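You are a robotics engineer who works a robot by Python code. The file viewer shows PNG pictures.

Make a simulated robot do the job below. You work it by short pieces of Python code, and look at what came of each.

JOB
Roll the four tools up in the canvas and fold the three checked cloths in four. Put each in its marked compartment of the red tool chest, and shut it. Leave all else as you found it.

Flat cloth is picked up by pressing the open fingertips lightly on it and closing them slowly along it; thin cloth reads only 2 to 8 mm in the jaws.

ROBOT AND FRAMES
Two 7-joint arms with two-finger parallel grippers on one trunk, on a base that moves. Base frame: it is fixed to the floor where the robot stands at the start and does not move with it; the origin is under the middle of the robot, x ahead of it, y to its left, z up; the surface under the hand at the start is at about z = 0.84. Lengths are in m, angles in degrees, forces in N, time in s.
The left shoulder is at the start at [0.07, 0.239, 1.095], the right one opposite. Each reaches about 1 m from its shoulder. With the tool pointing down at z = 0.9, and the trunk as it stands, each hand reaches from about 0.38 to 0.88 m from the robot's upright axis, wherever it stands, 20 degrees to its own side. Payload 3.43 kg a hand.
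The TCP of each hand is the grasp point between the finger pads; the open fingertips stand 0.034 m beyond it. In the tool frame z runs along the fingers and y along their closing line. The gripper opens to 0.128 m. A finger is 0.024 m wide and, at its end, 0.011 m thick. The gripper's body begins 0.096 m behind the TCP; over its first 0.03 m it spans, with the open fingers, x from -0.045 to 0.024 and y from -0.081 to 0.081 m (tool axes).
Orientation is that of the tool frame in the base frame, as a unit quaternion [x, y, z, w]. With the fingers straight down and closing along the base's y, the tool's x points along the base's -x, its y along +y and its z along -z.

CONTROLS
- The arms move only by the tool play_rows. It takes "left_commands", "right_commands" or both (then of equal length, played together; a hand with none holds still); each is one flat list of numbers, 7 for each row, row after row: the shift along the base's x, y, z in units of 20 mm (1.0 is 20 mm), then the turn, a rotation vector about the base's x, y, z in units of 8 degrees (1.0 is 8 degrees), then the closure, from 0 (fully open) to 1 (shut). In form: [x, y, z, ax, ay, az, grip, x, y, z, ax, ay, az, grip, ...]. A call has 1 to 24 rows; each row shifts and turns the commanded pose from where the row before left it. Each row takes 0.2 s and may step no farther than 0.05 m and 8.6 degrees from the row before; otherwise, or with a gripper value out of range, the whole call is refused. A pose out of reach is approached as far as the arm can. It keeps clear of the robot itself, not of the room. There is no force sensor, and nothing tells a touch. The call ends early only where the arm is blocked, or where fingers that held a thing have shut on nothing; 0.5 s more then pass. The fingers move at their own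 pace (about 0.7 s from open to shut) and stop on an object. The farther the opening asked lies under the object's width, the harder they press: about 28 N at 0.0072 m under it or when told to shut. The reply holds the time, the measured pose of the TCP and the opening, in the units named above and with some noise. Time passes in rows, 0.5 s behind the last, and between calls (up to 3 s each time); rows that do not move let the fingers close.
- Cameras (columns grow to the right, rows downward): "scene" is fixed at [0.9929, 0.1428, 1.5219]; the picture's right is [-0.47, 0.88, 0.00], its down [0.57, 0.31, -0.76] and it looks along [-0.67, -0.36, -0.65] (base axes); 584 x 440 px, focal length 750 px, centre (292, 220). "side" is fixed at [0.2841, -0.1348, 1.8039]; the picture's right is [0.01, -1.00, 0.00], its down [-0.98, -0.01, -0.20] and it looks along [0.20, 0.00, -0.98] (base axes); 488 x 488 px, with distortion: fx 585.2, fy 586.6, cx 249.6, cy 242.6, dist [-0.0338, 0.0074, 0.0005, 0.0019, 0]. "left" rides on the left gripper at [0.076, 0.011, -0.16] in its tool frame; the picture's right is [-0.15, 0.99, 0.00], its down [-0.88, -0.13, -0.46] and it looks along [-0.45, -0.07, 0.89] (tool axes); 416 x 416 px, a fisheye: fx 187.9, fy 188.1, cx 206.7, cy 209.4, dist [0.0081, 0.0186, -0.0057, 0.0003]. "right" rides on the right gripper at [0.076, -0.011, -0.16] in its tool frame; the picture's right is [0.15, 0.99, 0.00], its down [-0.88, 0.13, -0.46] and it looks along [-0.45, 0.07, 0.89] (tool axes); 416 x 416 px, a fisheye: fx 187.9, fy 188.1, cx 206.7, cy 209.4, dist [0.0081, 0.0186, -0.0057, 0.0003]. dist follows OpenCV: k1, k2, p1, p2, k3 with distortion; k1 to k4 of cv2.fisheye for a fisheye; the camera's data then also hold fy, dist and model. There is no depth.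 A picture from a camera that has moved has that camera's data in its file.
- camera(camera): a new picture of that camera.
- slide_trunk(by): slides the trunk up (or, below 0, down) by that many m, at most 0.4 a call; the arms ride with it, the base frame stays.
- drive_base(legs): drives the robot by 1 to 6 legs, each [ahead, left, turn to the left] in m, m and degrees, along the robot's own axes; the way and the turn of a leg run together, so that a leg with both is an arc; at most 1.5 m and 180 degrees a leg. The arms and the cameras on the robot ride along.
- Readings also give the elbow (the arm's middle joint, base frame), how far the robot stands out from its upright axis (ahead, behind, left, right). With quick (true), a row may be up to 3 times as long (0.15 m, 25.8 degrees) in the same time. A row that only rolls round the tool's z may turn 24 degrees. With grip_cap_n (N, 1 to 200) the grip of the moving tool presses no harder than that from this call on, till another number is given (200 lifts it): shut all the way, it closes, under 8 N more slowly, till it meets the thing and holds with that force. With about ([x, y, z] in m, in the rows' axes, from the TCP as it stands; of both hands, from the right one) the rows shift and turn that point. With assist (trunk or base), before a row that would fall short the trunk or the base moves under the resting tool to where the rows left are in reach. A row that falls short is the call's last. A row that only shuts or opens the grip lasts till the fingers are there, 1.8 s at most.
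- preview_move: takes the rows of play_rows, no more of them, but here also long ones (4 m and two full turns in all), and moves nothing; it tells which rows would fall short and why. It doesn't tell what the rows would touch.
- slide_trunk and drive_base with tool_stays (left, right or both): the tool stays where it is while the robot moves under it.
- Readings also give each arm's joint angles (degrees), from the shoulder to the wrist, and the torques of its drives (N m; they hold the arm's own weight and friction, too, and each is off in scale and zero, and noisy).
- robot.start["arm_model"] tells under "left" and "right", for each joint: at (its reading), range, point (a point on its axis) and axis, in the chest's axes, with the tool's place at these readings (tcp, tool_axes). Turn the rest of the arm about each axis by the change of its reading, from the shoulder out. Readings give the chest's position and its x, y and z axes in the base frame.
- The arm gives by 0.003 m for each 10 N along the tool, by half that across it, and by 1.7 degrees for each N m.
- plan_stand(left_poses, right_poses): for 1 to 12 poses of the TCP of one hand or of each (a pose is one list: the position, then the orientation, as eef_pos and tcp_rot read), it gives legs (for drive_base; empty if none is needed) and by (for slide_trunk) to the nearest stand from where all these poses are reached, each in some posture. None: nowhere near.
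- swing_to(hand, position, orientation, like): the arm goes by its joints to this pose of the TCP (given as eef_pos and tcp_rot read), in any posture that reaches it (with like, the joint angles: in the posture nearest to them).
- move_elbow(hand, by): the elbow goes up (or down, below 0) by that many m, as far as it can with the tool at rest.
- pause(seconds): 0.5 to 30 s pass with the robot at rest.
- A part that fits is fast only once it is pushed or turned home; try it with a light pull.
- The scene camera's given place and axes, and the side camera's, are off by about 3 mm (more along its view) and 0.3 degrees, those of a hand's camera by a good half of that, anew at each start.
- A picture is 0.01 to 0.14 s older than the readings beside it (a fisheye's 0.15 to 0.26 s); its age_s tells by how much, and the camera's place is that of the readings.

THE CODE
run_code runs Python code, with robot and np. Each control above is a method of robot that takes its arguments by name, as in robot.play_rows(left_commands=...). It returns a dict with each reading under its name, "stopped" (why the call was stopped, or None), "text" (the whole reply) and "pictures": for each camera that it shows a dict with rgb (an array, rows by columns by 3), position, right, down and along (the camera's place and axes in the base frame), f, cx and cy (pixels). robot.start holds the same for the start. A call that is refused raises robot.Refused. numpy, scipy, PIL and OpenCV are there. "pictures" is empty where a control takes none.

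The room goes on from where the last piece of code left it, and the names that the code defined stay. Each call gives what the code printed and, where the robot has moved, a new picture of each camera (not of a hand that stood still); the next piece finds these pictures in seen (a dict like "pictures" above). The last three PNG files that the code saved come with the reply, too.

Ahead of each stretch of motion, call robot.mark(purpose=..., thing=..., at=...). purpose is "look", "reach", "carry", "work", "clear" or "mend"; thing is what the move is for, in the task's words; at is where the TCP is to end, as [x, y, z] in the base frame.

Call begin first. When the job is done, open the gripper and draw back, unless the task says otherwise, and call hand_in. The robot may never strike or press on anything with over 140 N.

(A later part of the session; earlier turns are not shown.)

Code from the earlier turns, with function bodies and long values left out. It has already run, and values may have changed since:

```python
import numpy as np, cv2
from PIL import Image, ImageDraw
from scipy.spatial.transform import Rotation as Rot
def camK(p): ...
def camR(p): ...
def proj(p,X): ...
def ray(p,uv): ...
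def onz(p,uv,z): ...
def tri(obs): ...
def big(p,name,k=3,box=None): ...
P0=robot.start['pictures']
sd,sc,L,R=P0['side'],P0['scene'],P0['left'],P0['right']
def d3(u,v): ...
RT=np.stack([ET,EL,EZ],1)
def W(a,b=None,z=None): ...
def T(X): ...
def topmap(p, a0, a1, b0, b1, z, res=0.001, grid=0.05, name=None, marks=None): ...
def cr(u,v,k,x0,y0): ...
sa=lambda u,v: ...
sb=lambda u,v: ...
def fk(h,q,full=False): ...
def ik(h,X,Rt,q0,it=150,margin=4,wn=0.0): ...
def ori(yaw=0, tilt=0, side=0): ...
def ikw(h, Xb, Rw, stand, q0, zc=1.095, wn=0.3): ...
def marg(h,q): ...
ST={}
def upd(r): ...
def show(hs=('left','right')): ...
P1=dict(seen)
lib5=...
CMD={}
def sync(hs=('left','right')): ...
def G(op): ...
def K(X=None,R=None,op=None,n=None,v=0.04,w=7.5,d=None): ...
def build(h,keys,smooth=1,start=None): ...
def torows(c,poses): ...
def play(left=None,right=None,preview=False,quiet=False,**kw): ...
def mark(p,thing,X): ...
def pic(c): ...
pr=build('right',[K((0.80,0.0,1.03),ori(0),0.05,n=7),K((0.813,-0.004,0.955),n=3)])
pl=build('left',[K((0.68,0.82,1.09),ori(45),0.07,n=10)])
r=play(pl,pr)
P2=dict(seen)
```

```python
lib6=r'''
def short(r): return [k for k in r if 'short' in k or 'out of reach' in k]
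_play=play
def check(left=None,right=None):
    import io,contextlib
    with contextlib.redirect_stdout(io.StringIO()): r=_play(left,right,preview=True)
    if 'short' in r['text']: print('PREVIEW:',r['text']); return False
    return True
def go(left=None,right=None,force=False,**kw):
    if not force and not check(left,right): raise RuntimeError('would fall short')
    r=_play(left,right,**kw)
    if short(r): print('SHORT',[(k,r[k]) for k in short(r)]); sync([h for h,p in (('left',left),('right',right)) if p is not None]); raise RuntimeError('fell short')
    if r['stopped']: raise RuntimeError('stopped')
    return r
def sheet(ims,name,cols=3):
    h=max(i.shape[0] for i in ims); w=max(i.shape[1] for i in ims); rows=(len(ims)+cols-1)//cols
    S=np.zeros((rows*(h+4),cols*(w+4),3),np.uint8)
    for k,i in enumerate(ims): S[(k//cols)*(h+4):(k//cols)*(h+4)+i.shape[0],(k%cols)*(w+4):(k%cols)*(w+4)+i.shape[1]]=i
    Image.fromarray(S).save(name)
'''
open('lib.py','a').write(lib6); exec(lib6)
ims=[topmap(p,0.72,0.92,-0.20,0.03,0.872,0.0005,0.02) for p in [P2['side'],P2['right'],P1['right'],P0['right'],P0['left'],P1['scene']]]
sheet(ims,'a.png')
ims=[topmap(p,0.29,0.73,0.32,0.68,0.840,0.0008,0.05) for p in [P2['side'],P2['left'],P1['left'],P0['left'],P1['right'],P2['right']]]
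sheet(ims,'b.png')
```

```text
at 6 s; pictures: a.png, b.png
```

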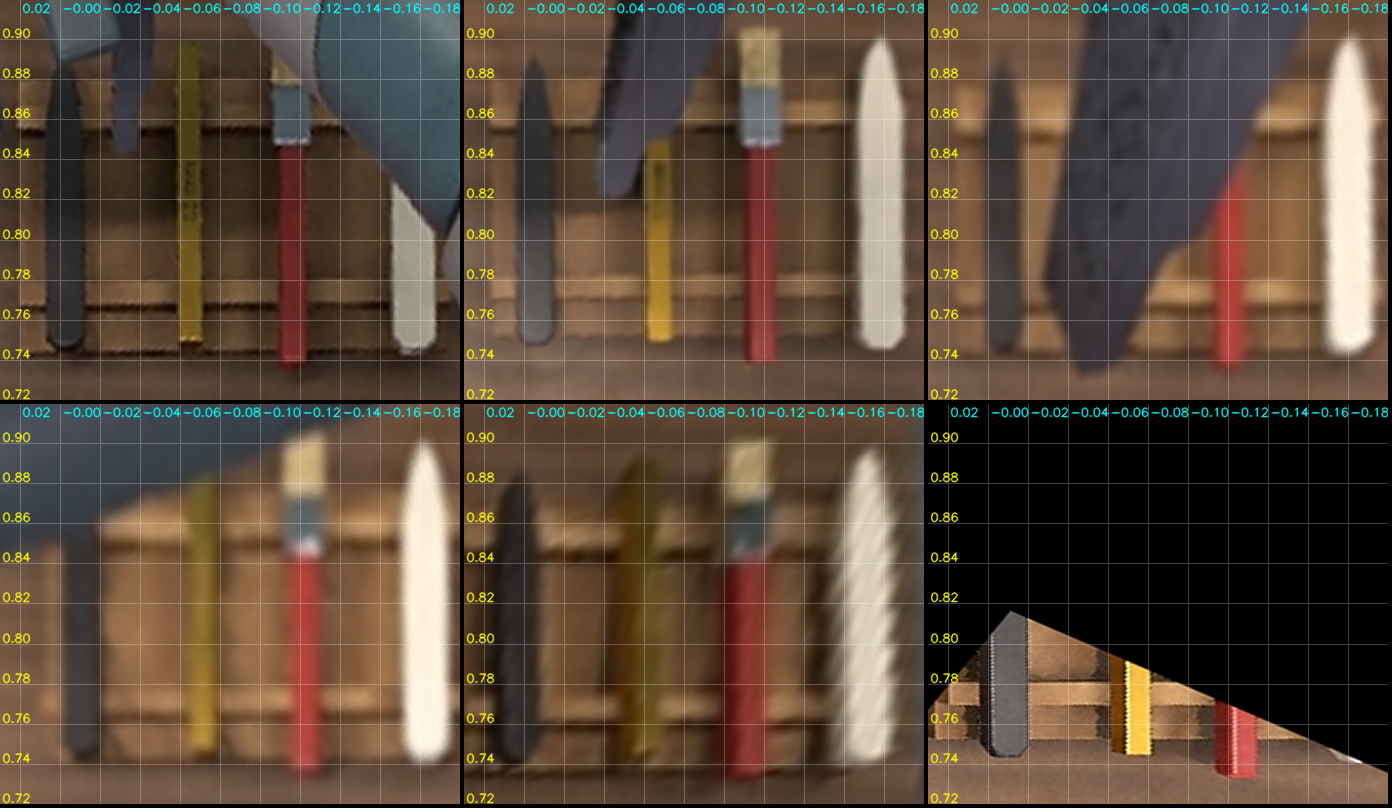

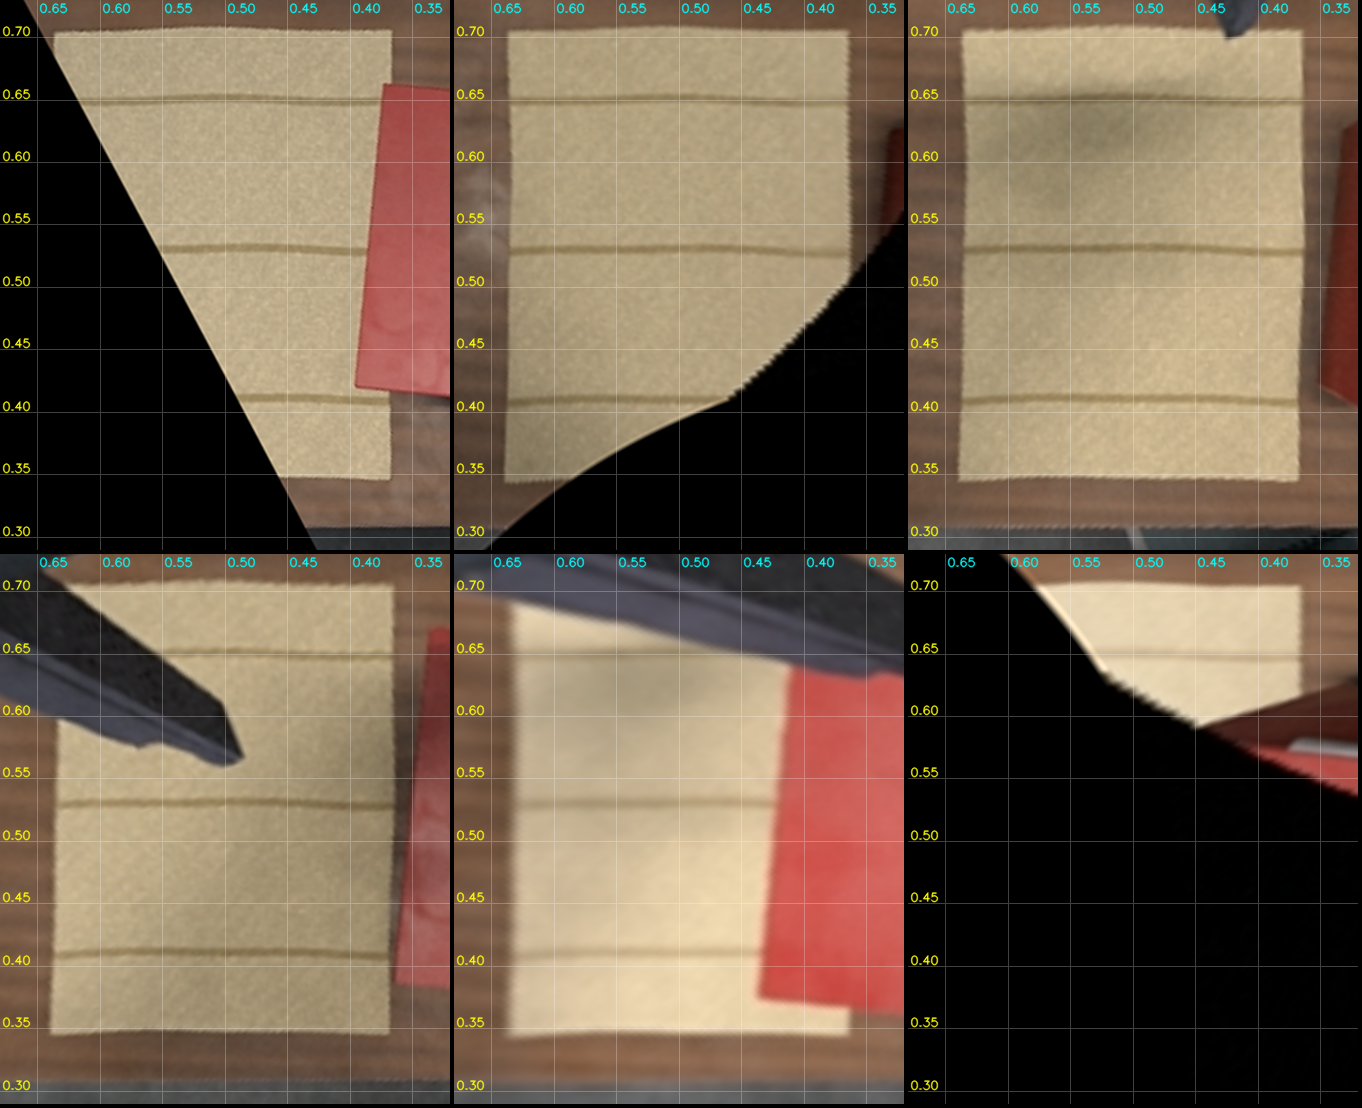

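```python
mark('reach','black tool',(0.814,-0.005,0.900))
go(right=build('right',[K((0.814,-0.005,0.935),ori(0),0.046,n=2),K((0.814,-0.005,0.900),n=2)])+[(W(0.814,-0.005,0.900),ori(0),1.0)],grip_cap_n=20)
print(ST['right']['op'])
pg=pic('right'); ps=pic('scene')
big(pg,'a.png',7,(130,130,290,260)); big(ps,'b.png',6,(0,280,140,440))
```

```text
t 8.5 stopped None base [0.0303 0.1968] 21.7 zc 1.0947
right [ 0.8139 -0.0051  0.9005] z [-0.001 -0.004 -1.   ] y [ 0.005  1.    -0.004] op 0.0 q [ 113.   54. -121.   81.  -75.   81. -136.] tau [21.9 -6.6  8.5 -1.7  0.   0.2  0. ] el [ 0.55 -0.21  1.19]
  err right [-0.1 -0.1  0.5] mm [-0.2  0.1 -0.3]
0.0
at 9 s; pictures: scene, right, side, a.png, b.png
```

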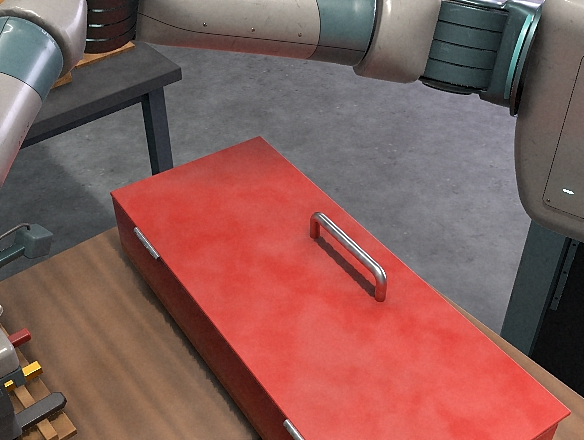

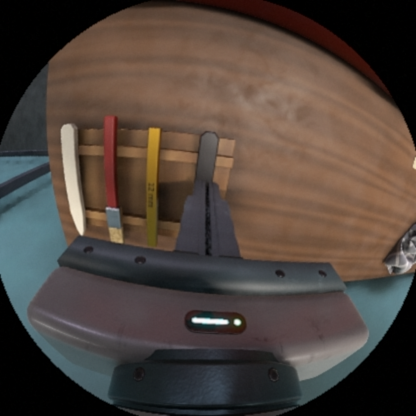

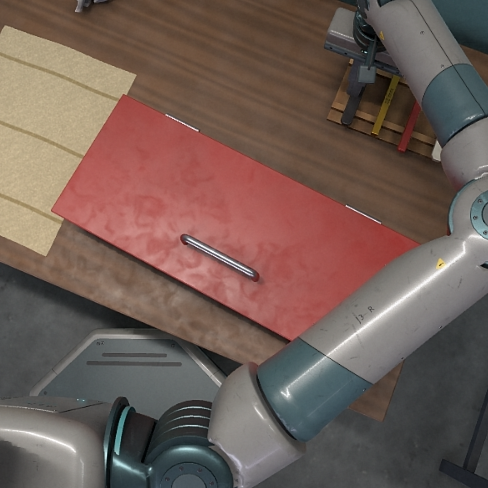

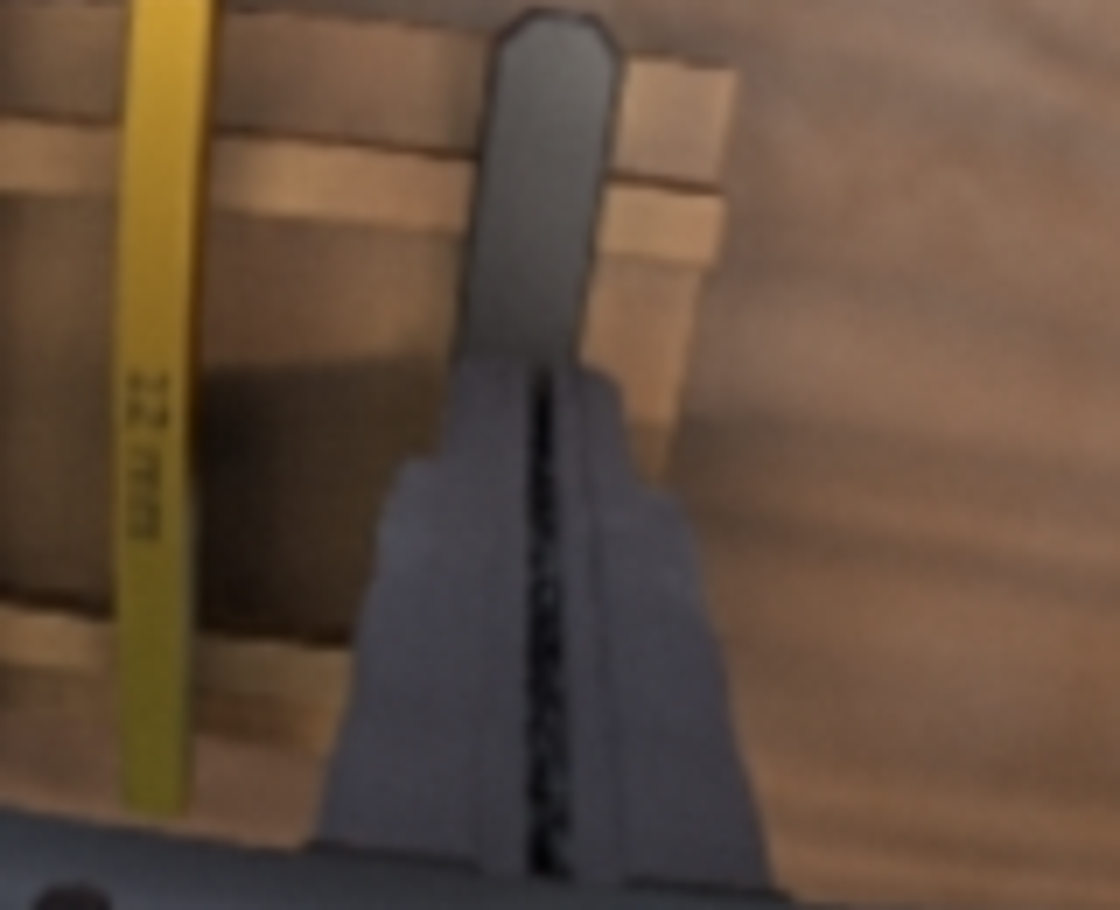

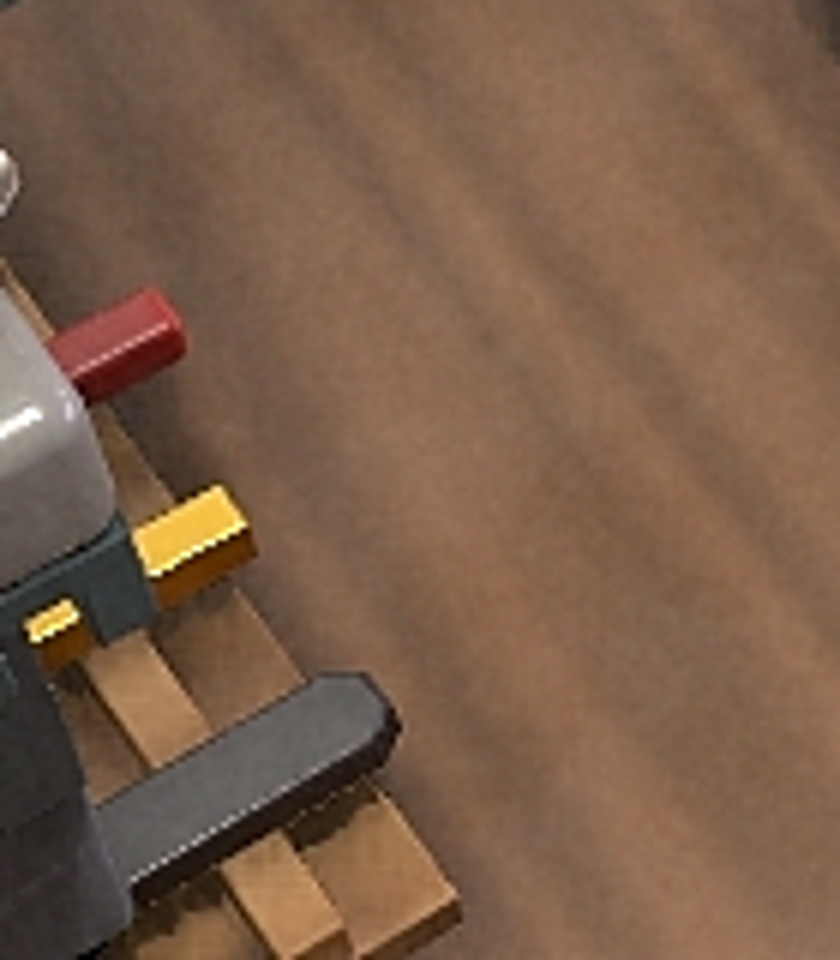

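```python
P3=dict(seen)
def sweep(p,q,box,zs,res=0.0005):
    out=[]
    for z in zs:
        A=topmap(p,*box,z,res,0).astype(np.float32); B=topmap(q,*box,z,res,0).astype(np.float32)
        f=lambda I:(lambda g:g-cv2.GaussianBlur(g,(0,0),8))(cv2.GaussianBlur(I,(0,0),1.5))
        A=f(A);B=f(B); out.append(float((A*B).sum()/np.sqrt((A*A).sum()*(B*B).sum())))
    out=np.array(out); return round(float(zs[out.argmax()]),4),round(out.max(),3)
zs=np.arange(0.83,0.89,0.001)
print('white',sweep(P2['right'],P3['right'],(0.735,0.91,-0.195,-0.155),zs))
print('brush',sweep(P2['right'],P3['right'],(0.73,0.90,-0.13,-0.10),zs))
print('rail',sweep(P2['right'],P3['right'],(0.76,0.79,-0.155,-0.13),zs))
print('table',sweep(P2['right'],P3['right'],(0.72,0.9,0.1,0.3),zs,0.001))
ims=[topmap(p,0.72,0.92,-0.20,0.03,0.868,0.00033,0.02) for p in [P2['right'],P3['right']]]
sheet(ims,'a.png',2)
# fingertip check
Xs=ST['right']; 
for d in [0.028,0.034]:
    print(d,proj(P3['right'],Xs['X']+Xs['R']@np.array([0.012,0,d])))
```

```text
white (0.867, np.float64(0.91))
brush (0.868, np.float64(0.873))
rail (0.878, np.float64(0.883))
table (0.841, np.float64(0.874))
0.028 [208.7194 182.9469]
0.034 [208.6606 181.136 ]
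at 9 s; pictures: a.png
```

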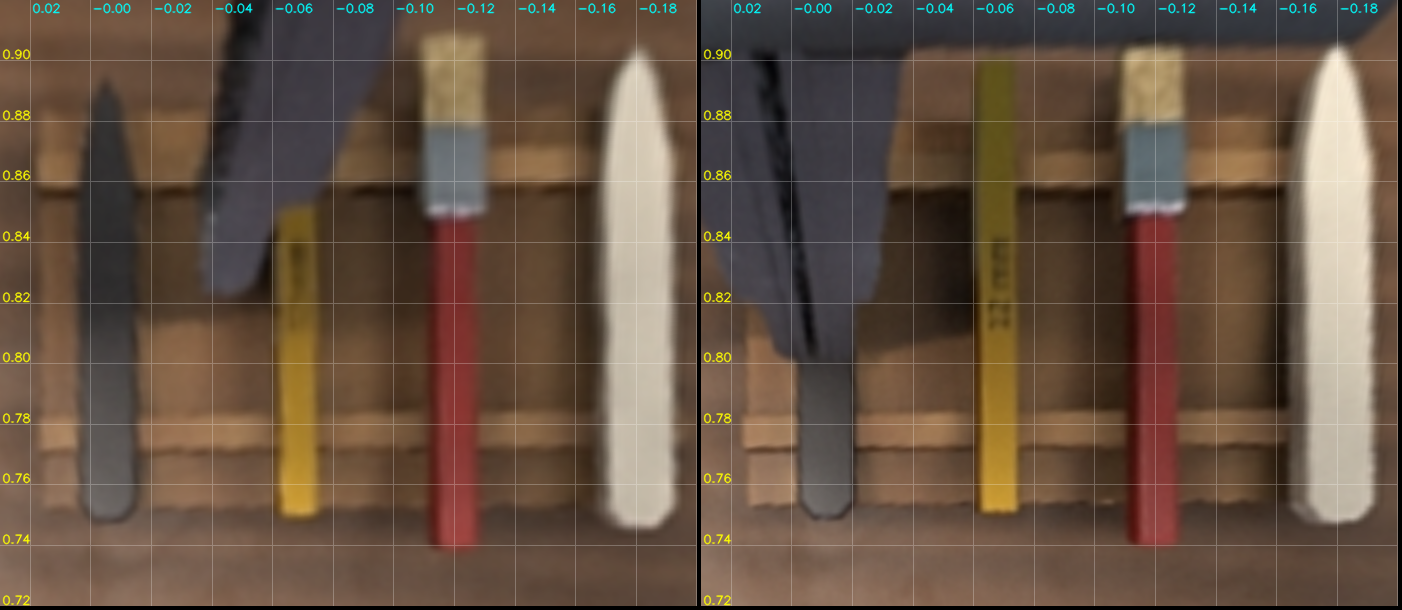

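```python
def hold(h,n=1,op=None):
    c=CMD[h]; return [(c['X'].copy(),c['R'].copy(),c['g'] if op is None else G(op))]*n
def then(p,op,n=1): return p+[(p[-1][0],p[-1][1],G(op))]*n
mark('mend','black tool',(0.815,-0.010,0.893))
p=build('right',[K((0.815,-0.007,0.903),op=0.046,n=1),K((0.815,-0.010,0.903),n=2),K((0.815,-0.010,0.893),n=2)],smooth=0)
go(right=then(then(p,0.046),0),grip_cap_n=20)
pg=pic('right'); big(pg,'a.png',7,(130,130,290,260))
```

```text
t 11.2 stopped None base [0.0303 0.1968] 21.7 zc 1.0947
right [ 0.8149 -0.0095  0.8933] z [-0.001 -0.004 -1.   ] y [ 0.005  1.    -0.004] op 0.0192 q [ 112.   55. -121.   81.  -76.   80. -137.] tau [22.9 -6.7  9.1 -1.9  0.1  0.3 -0.1] el [ 0.55 -0.21  1.18]
  err right [-0.1  0.5  0.3] mm [-0.2  0.1 -0.3]
at 11 s; pictures: scene, right, side, a.png
```

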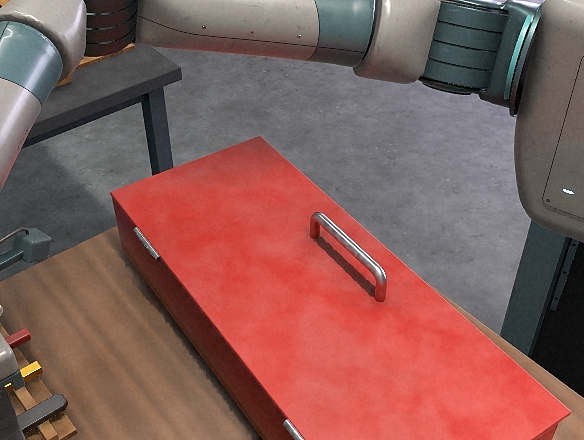

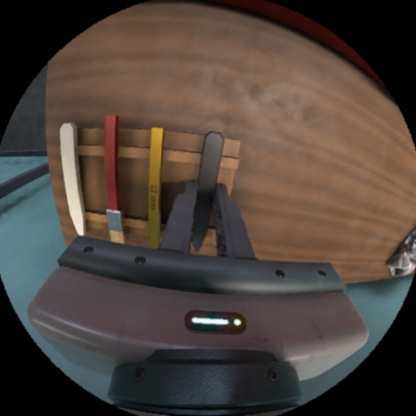

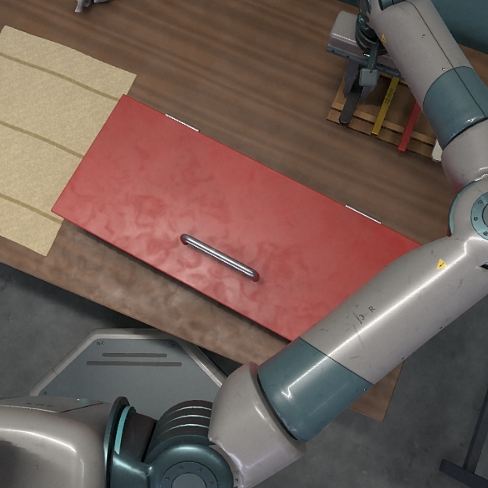

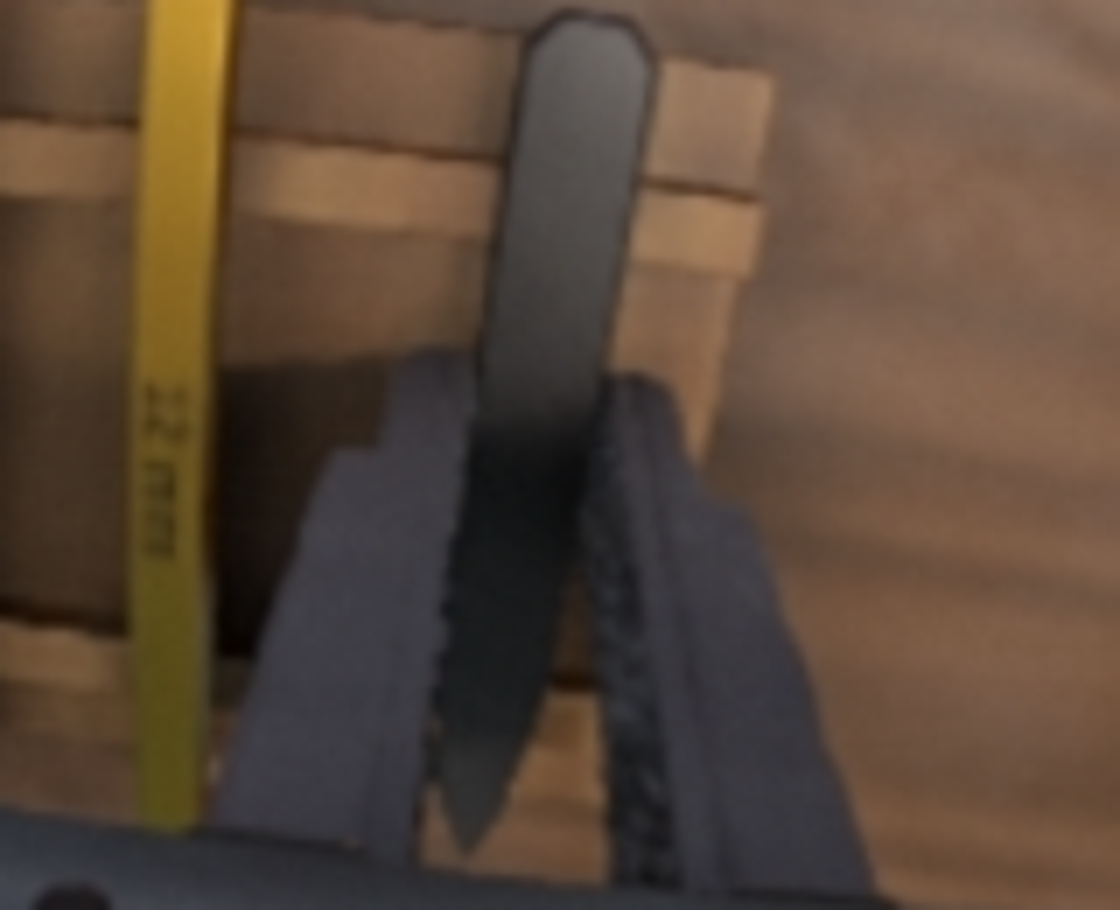

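```python
mark('carry','black tool',(0.607,0.505,0.878))
def carry_keys(a0,b0,a1,b1,z1):
    return [K((a0,b0,0.945),n=2),K((a0-0.03,b0+0.09,1.0),ori(-14),n=3),K((0.68,0.40,1.0),ori(-72),v=0.042),K((a1,b1,0.945),ori(-90),n=4),K((a1,b1,z1+0.012),n=2),K((a1,b1,z1),n=1)]
p=build('right',carry_keys(0.815,-0.010,0.607,0.505,0.878)); print(len(p))
go(right=p)
pg=pic('right'); pl_=pic('left'); big(pg,'a.png',3); big(pl_,'b.png',5,(40,0,260,170))
```

```text
22
t 16.8 stopped None base [0.0303 0.1968] 21.7 zc 1.095
right [0.6072 0.5051 0.8784] z [-0.003 -0.001 -1.   ] y [ 1.    -0.    -0.003] op 0.0192 q [ 112.   -2. -124.   74.  -56.   66.   -6.] tau [27.9  2.7  7.2 -3.9  0.2  0.2 -0. ] el [0.54 0.19 1.24]
  err right [0.2 0.1 0.4] mm [-0.   0.2 -0. ]
at 17 s; pictures: scene, right, side, a.png, b.png
```

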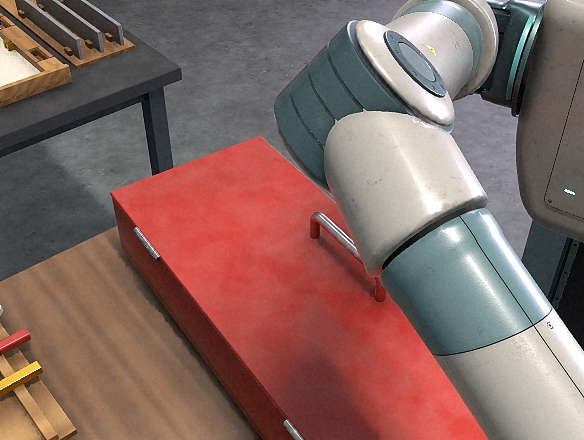

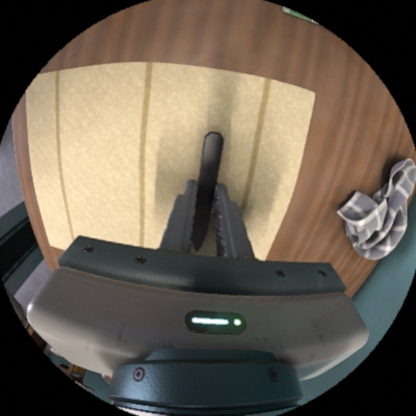

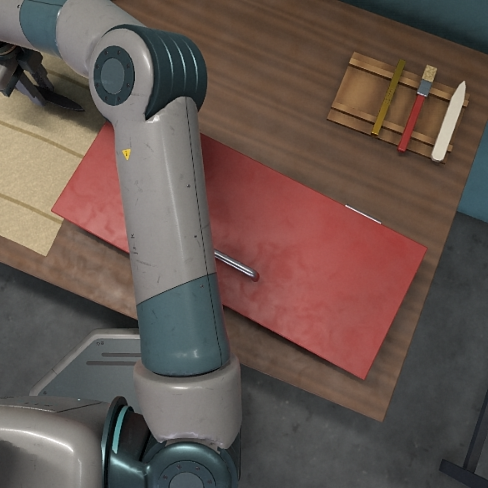

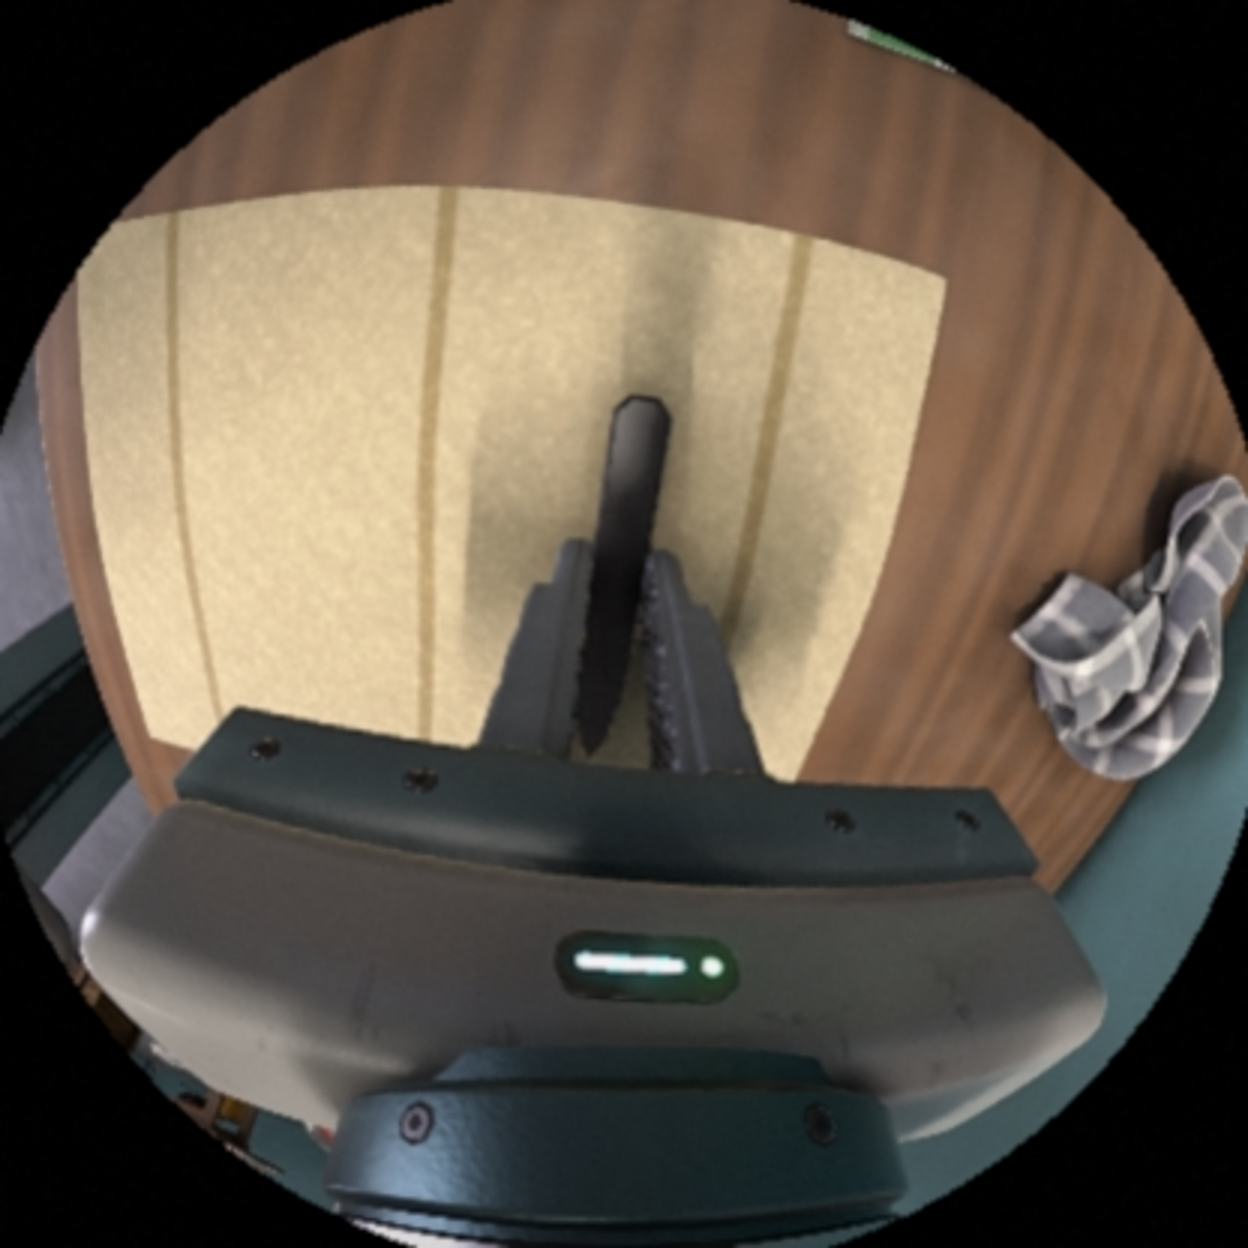

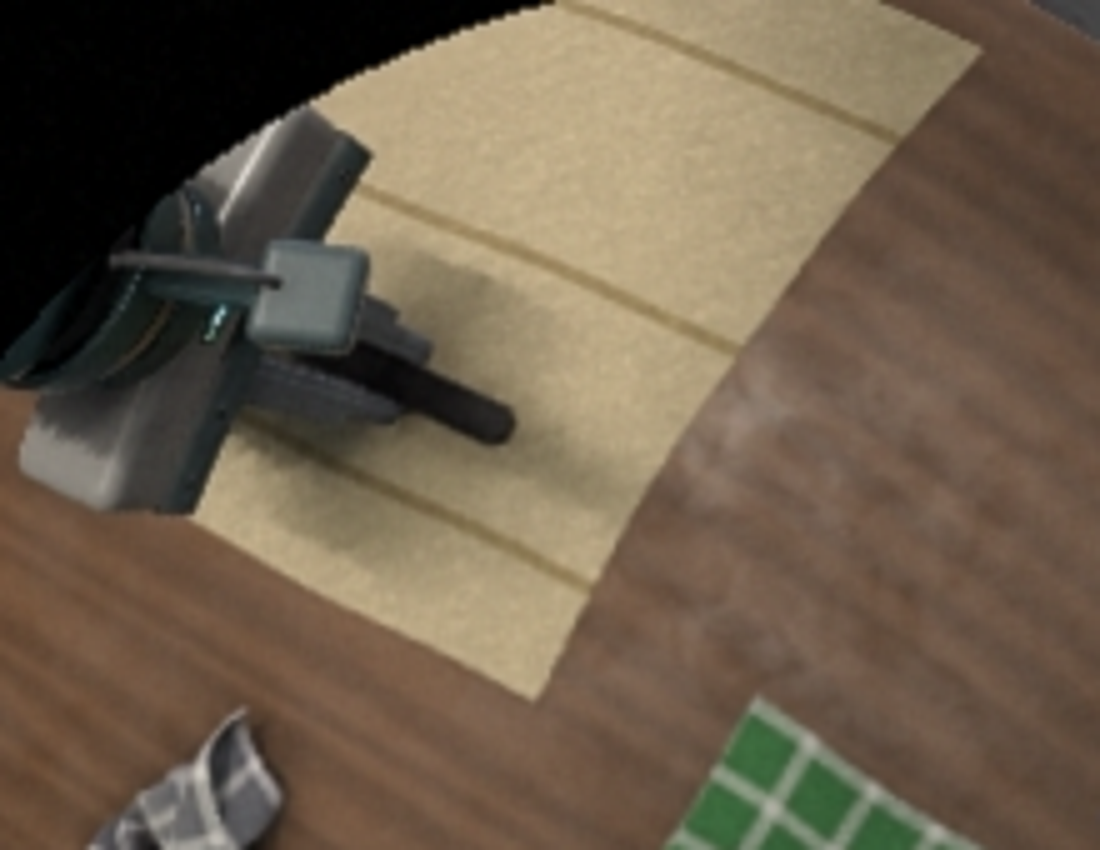

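```python
P4=dict(right=pg,left=pl_)
def back_keys(a0,b0,a1,b1,zg,op=0.046):
    return [K((a0,b0,0.945),n=2),K((0.68,0.40,1.0),ori(-72),op,n=4),K((a1-0.03,b1+0.09,0.99),ori(-14),v=0.045),K((a1,b1,0.935),ori(0),n=3),K((a1,b1,zg),n=2)]
mark('clear','black tool',(0.607,0.505,0.945))
go(right=hold('right',1,0.032),quiet=True)
mark('reach','white tool',(0.822,-0.178,0.895))
p=build('right',back_keys(0.607,0.505,0.822,-0.178,0.895)); print(len(p))
go(right=then(p,0))
pg=pic('right'); pl_=pic('left'); big(pg,'a.png',7,(130,130,290,260)); topmap(pl_,0.5,0.75,0.35,0.66,0.849,0.0004,0.02,'b.png');
```

```text
24
t 25.4 stopped None base [0.0303 0.1968] 21.7 zc 1.0951
right [ 0.822  -0.1789  0.8958] z [-0.002 -0.002 -1.   ] y [ 0.003  1.    -0.002] op 0.0213 q [ 114.   67. -122.   72.  -78.   84. -156.] tau [17.3 -9.9  8.4 -0.5  0.4  0.1 -0. ] el [ 0.5  -0.29  1.16]
  err right [-0.  -0.9  0.8] mm [-0.1  0.1 -0.1]
at 25 s; pictures: scene, right, side, a.png, b.png
```

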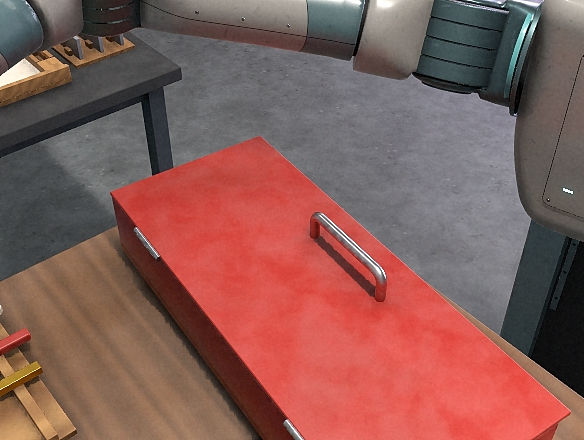

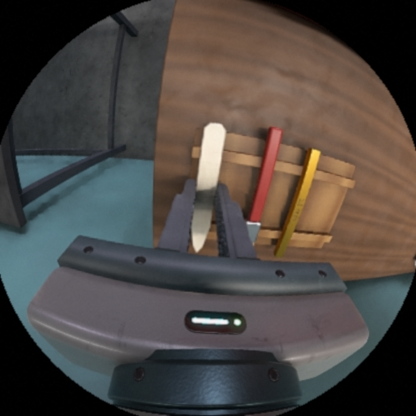

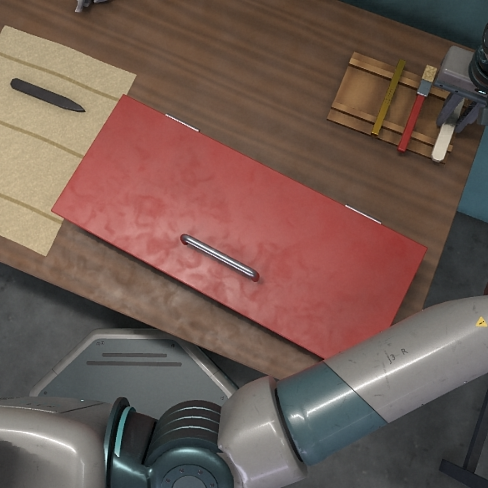

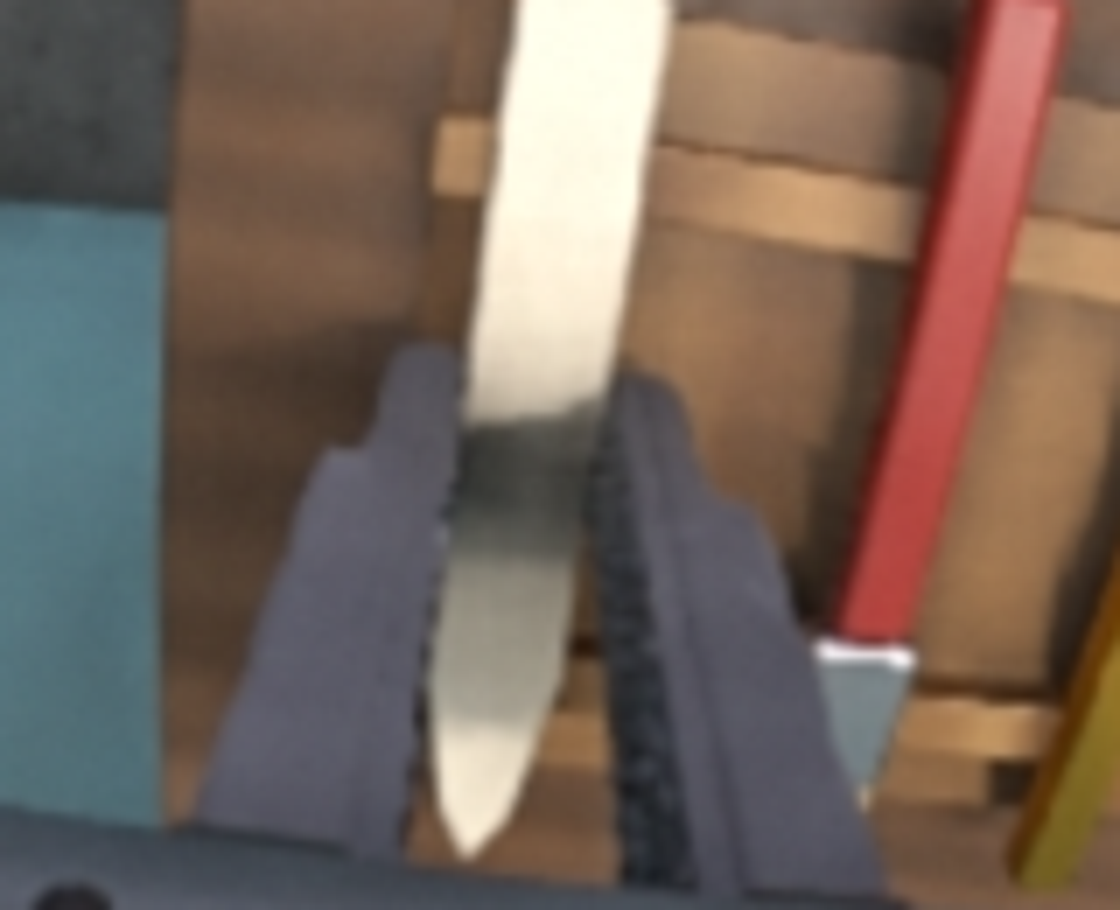

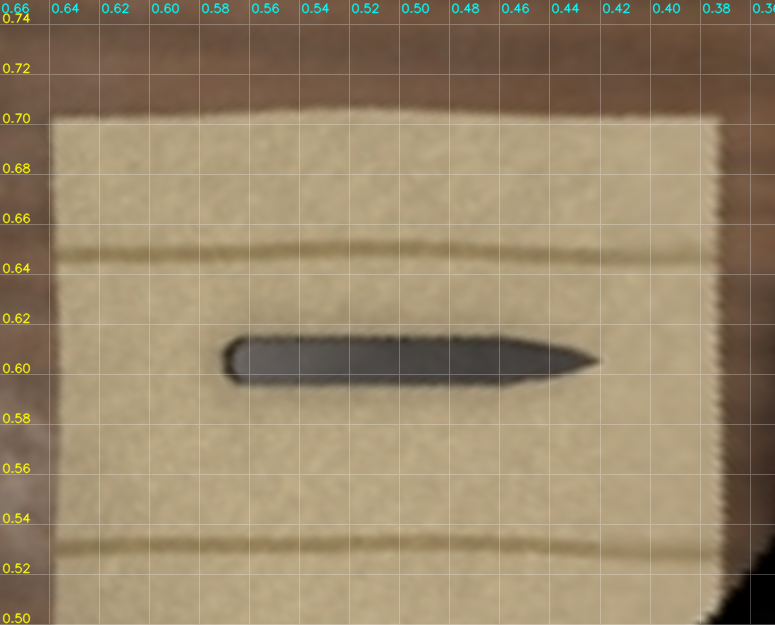

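```python
mark('carry','white tool',(0.583,0.504,0.885))
p=build('right',carry_keys(0.822,-0.178,0.583,0.504,0.885)); print(len(p))
go(right=p)
pg=pic('right'); big(pg,'a.png',7,(130,110,290,260))
```

```text
25
t 32.2 stopped None base [0.0303 0.1968] 21.7 zc 1.0949
right [0.583  0.5038 0.8856] z [-0.003 -0.001 -1.   ] y [ 1.    -0.    -0.003] op 0.0213 q [ 112.   -1. -120.   78.  -60.   67.   -1.] tau [27.7  3.2  7.6 -3.3  0.2  0.1 -0. ] el [0.54 0.18 1.24]
  err right [ 0.  -0.2  0.6] mm [-0.   0.2 -0. ]
at 32 s; pictures: scene, right, side, a.png
```

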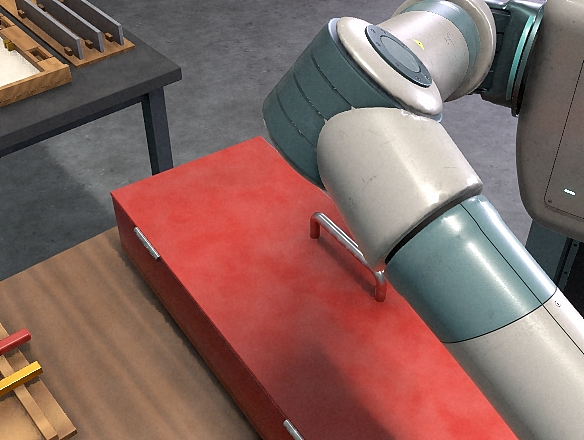

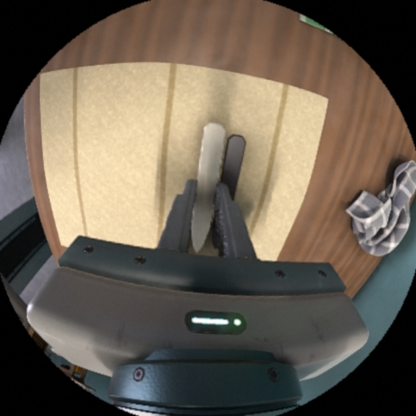

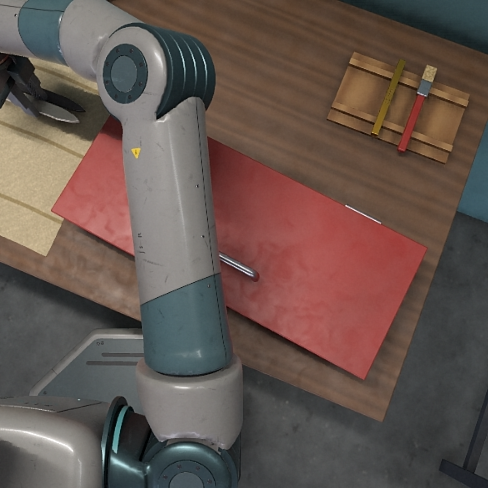

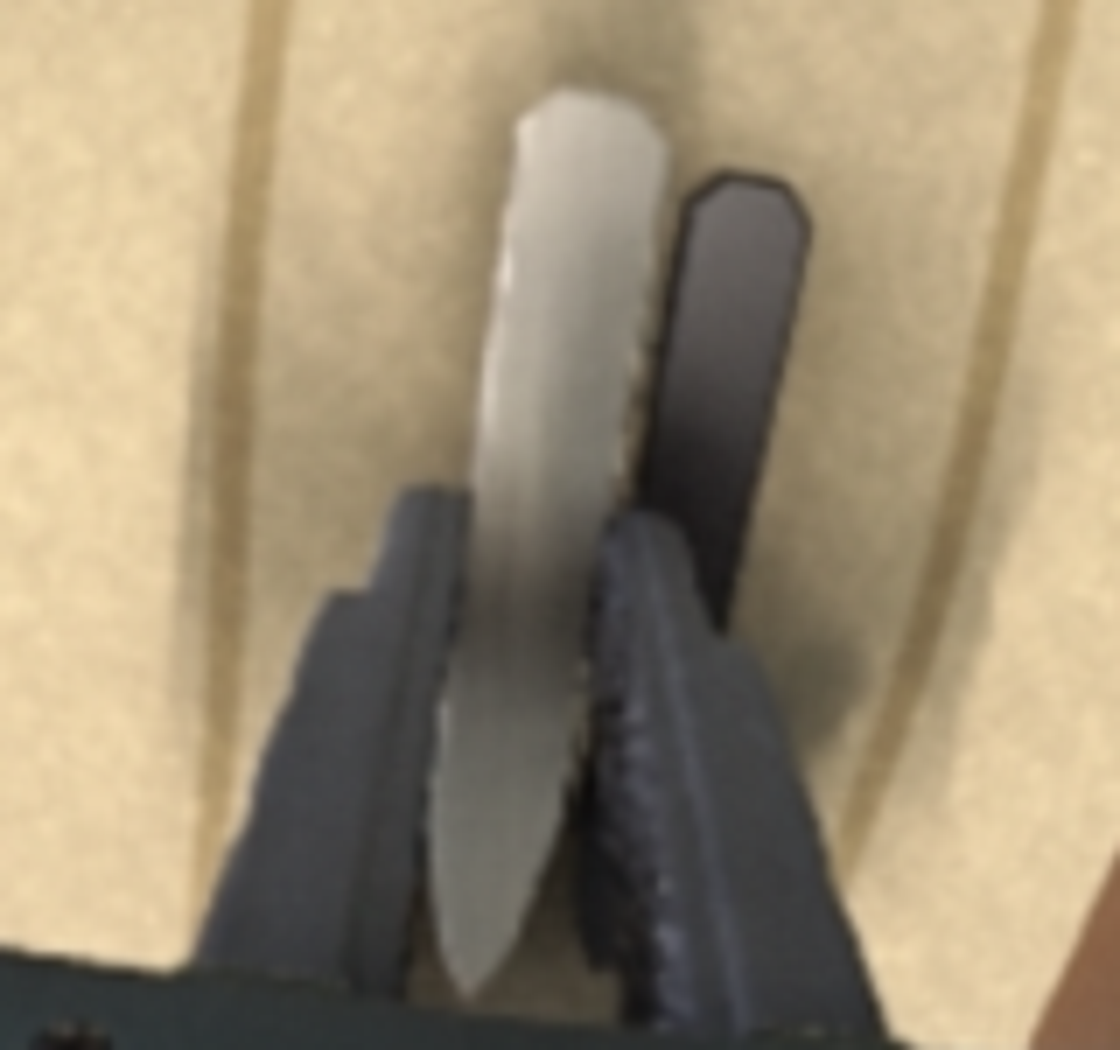

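```python
P5=dict(right=pg)
mark('clear','white tool',(0.583,0.504,0.945))
go(right=hold('right',1,0.032),quiet=True)
mark('reach','brush',(0.826,-0.119,0.894))
p=build('right',back_keys(0.583,0.504,0.826,-0.119,0.894,0.042)); print(len(p))
go(right=then(p,0))
pg=pic('right'); pl_=pic('left'); big(pg,'a.png',7,(130,100,290,260)); topmap(pl_,0.5,0.75,0.35,0.66,0.849,0.0004,0.02,'b.png');
```

```text
22
t 40.0 stopped None base [0.0303 0.1968] 21.7 zc 1.0956
right [ 0.8263 -0.1186  0.8951] z [ 0.003 -0.006 -1.   ] y [ 0.     1.    -0.006] op 0.0131 q [ 112.   63. -119.   75.  -78.   84. -149.] tau [19.9 -8.8  9.4 -1.2  0.2  0.2  0. ] el [ 0.52 -0.26  1.16]
  err right [0.3 0.4 1.1] mm [-0.3 -0.2 -0. ]
at 40 s; pictures: scene, right, side, a.png, b.png
```

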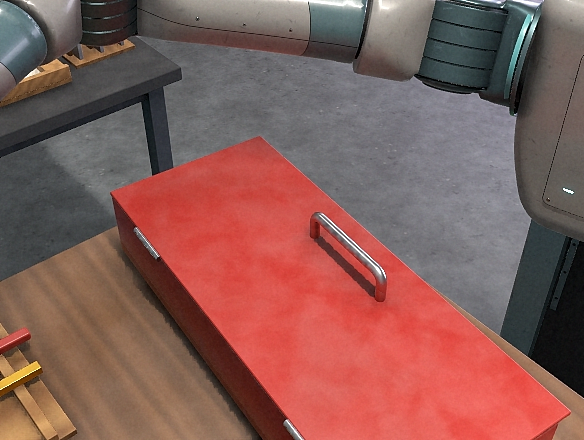

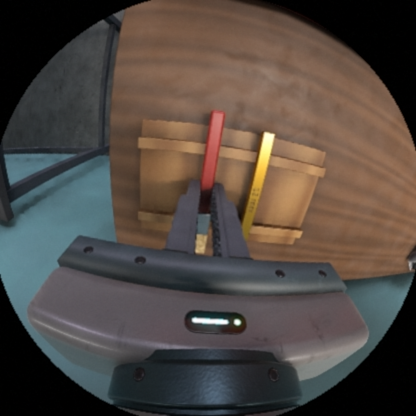

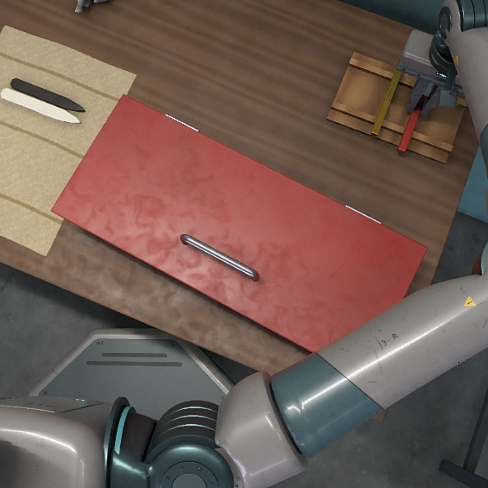

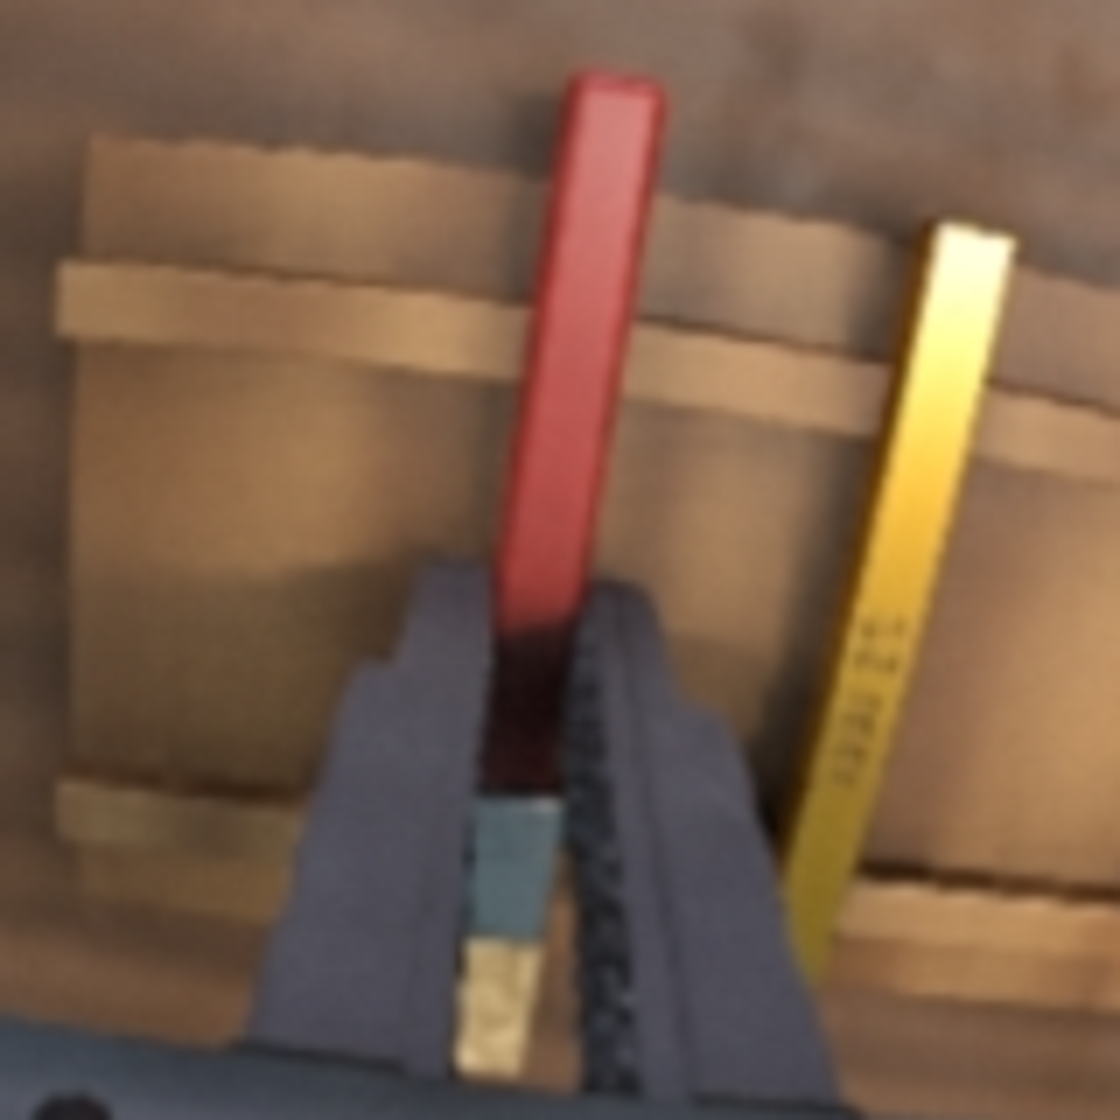

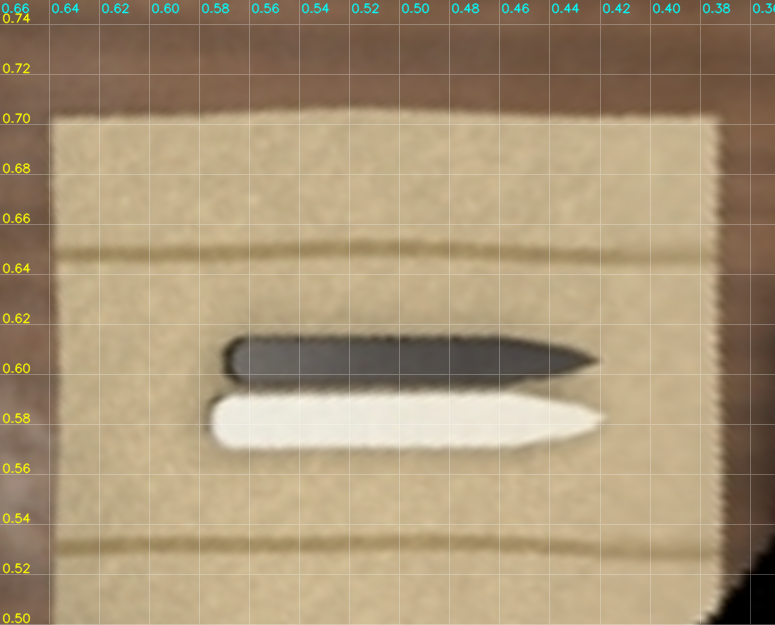

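```python
mark('carry','brush',(0.607,0.499,0.887))
p=build('right',carry_keys(0.826,-0.119,0.607,0.499,0.887)); print(len(p))
go(right=p)
pg=pic('right'); big(pg,'a.png',7,(130,100,290,260))
```

```text
24
t 46.1 stopped None base [0.0303 0.1968] 21.7 zc 1.0952
right [0.6074 0.4991 0.888 ] z [-0.004  0.001 -1.   ] y [ 1.    -0.    -0.004] op 0.0131 q [ 111.    0. -120.   75.  -60.   69.   -5.] tau [27.7  2.6  7.7 -3.9  0.2  0.2 -0. ] el [0.55 0.18 1.23]
  err right [0.4 0.1 1. ] mm [ 0.   0.3 -0. ]
at 46 s; pictures: scene, right, side, a.png
```

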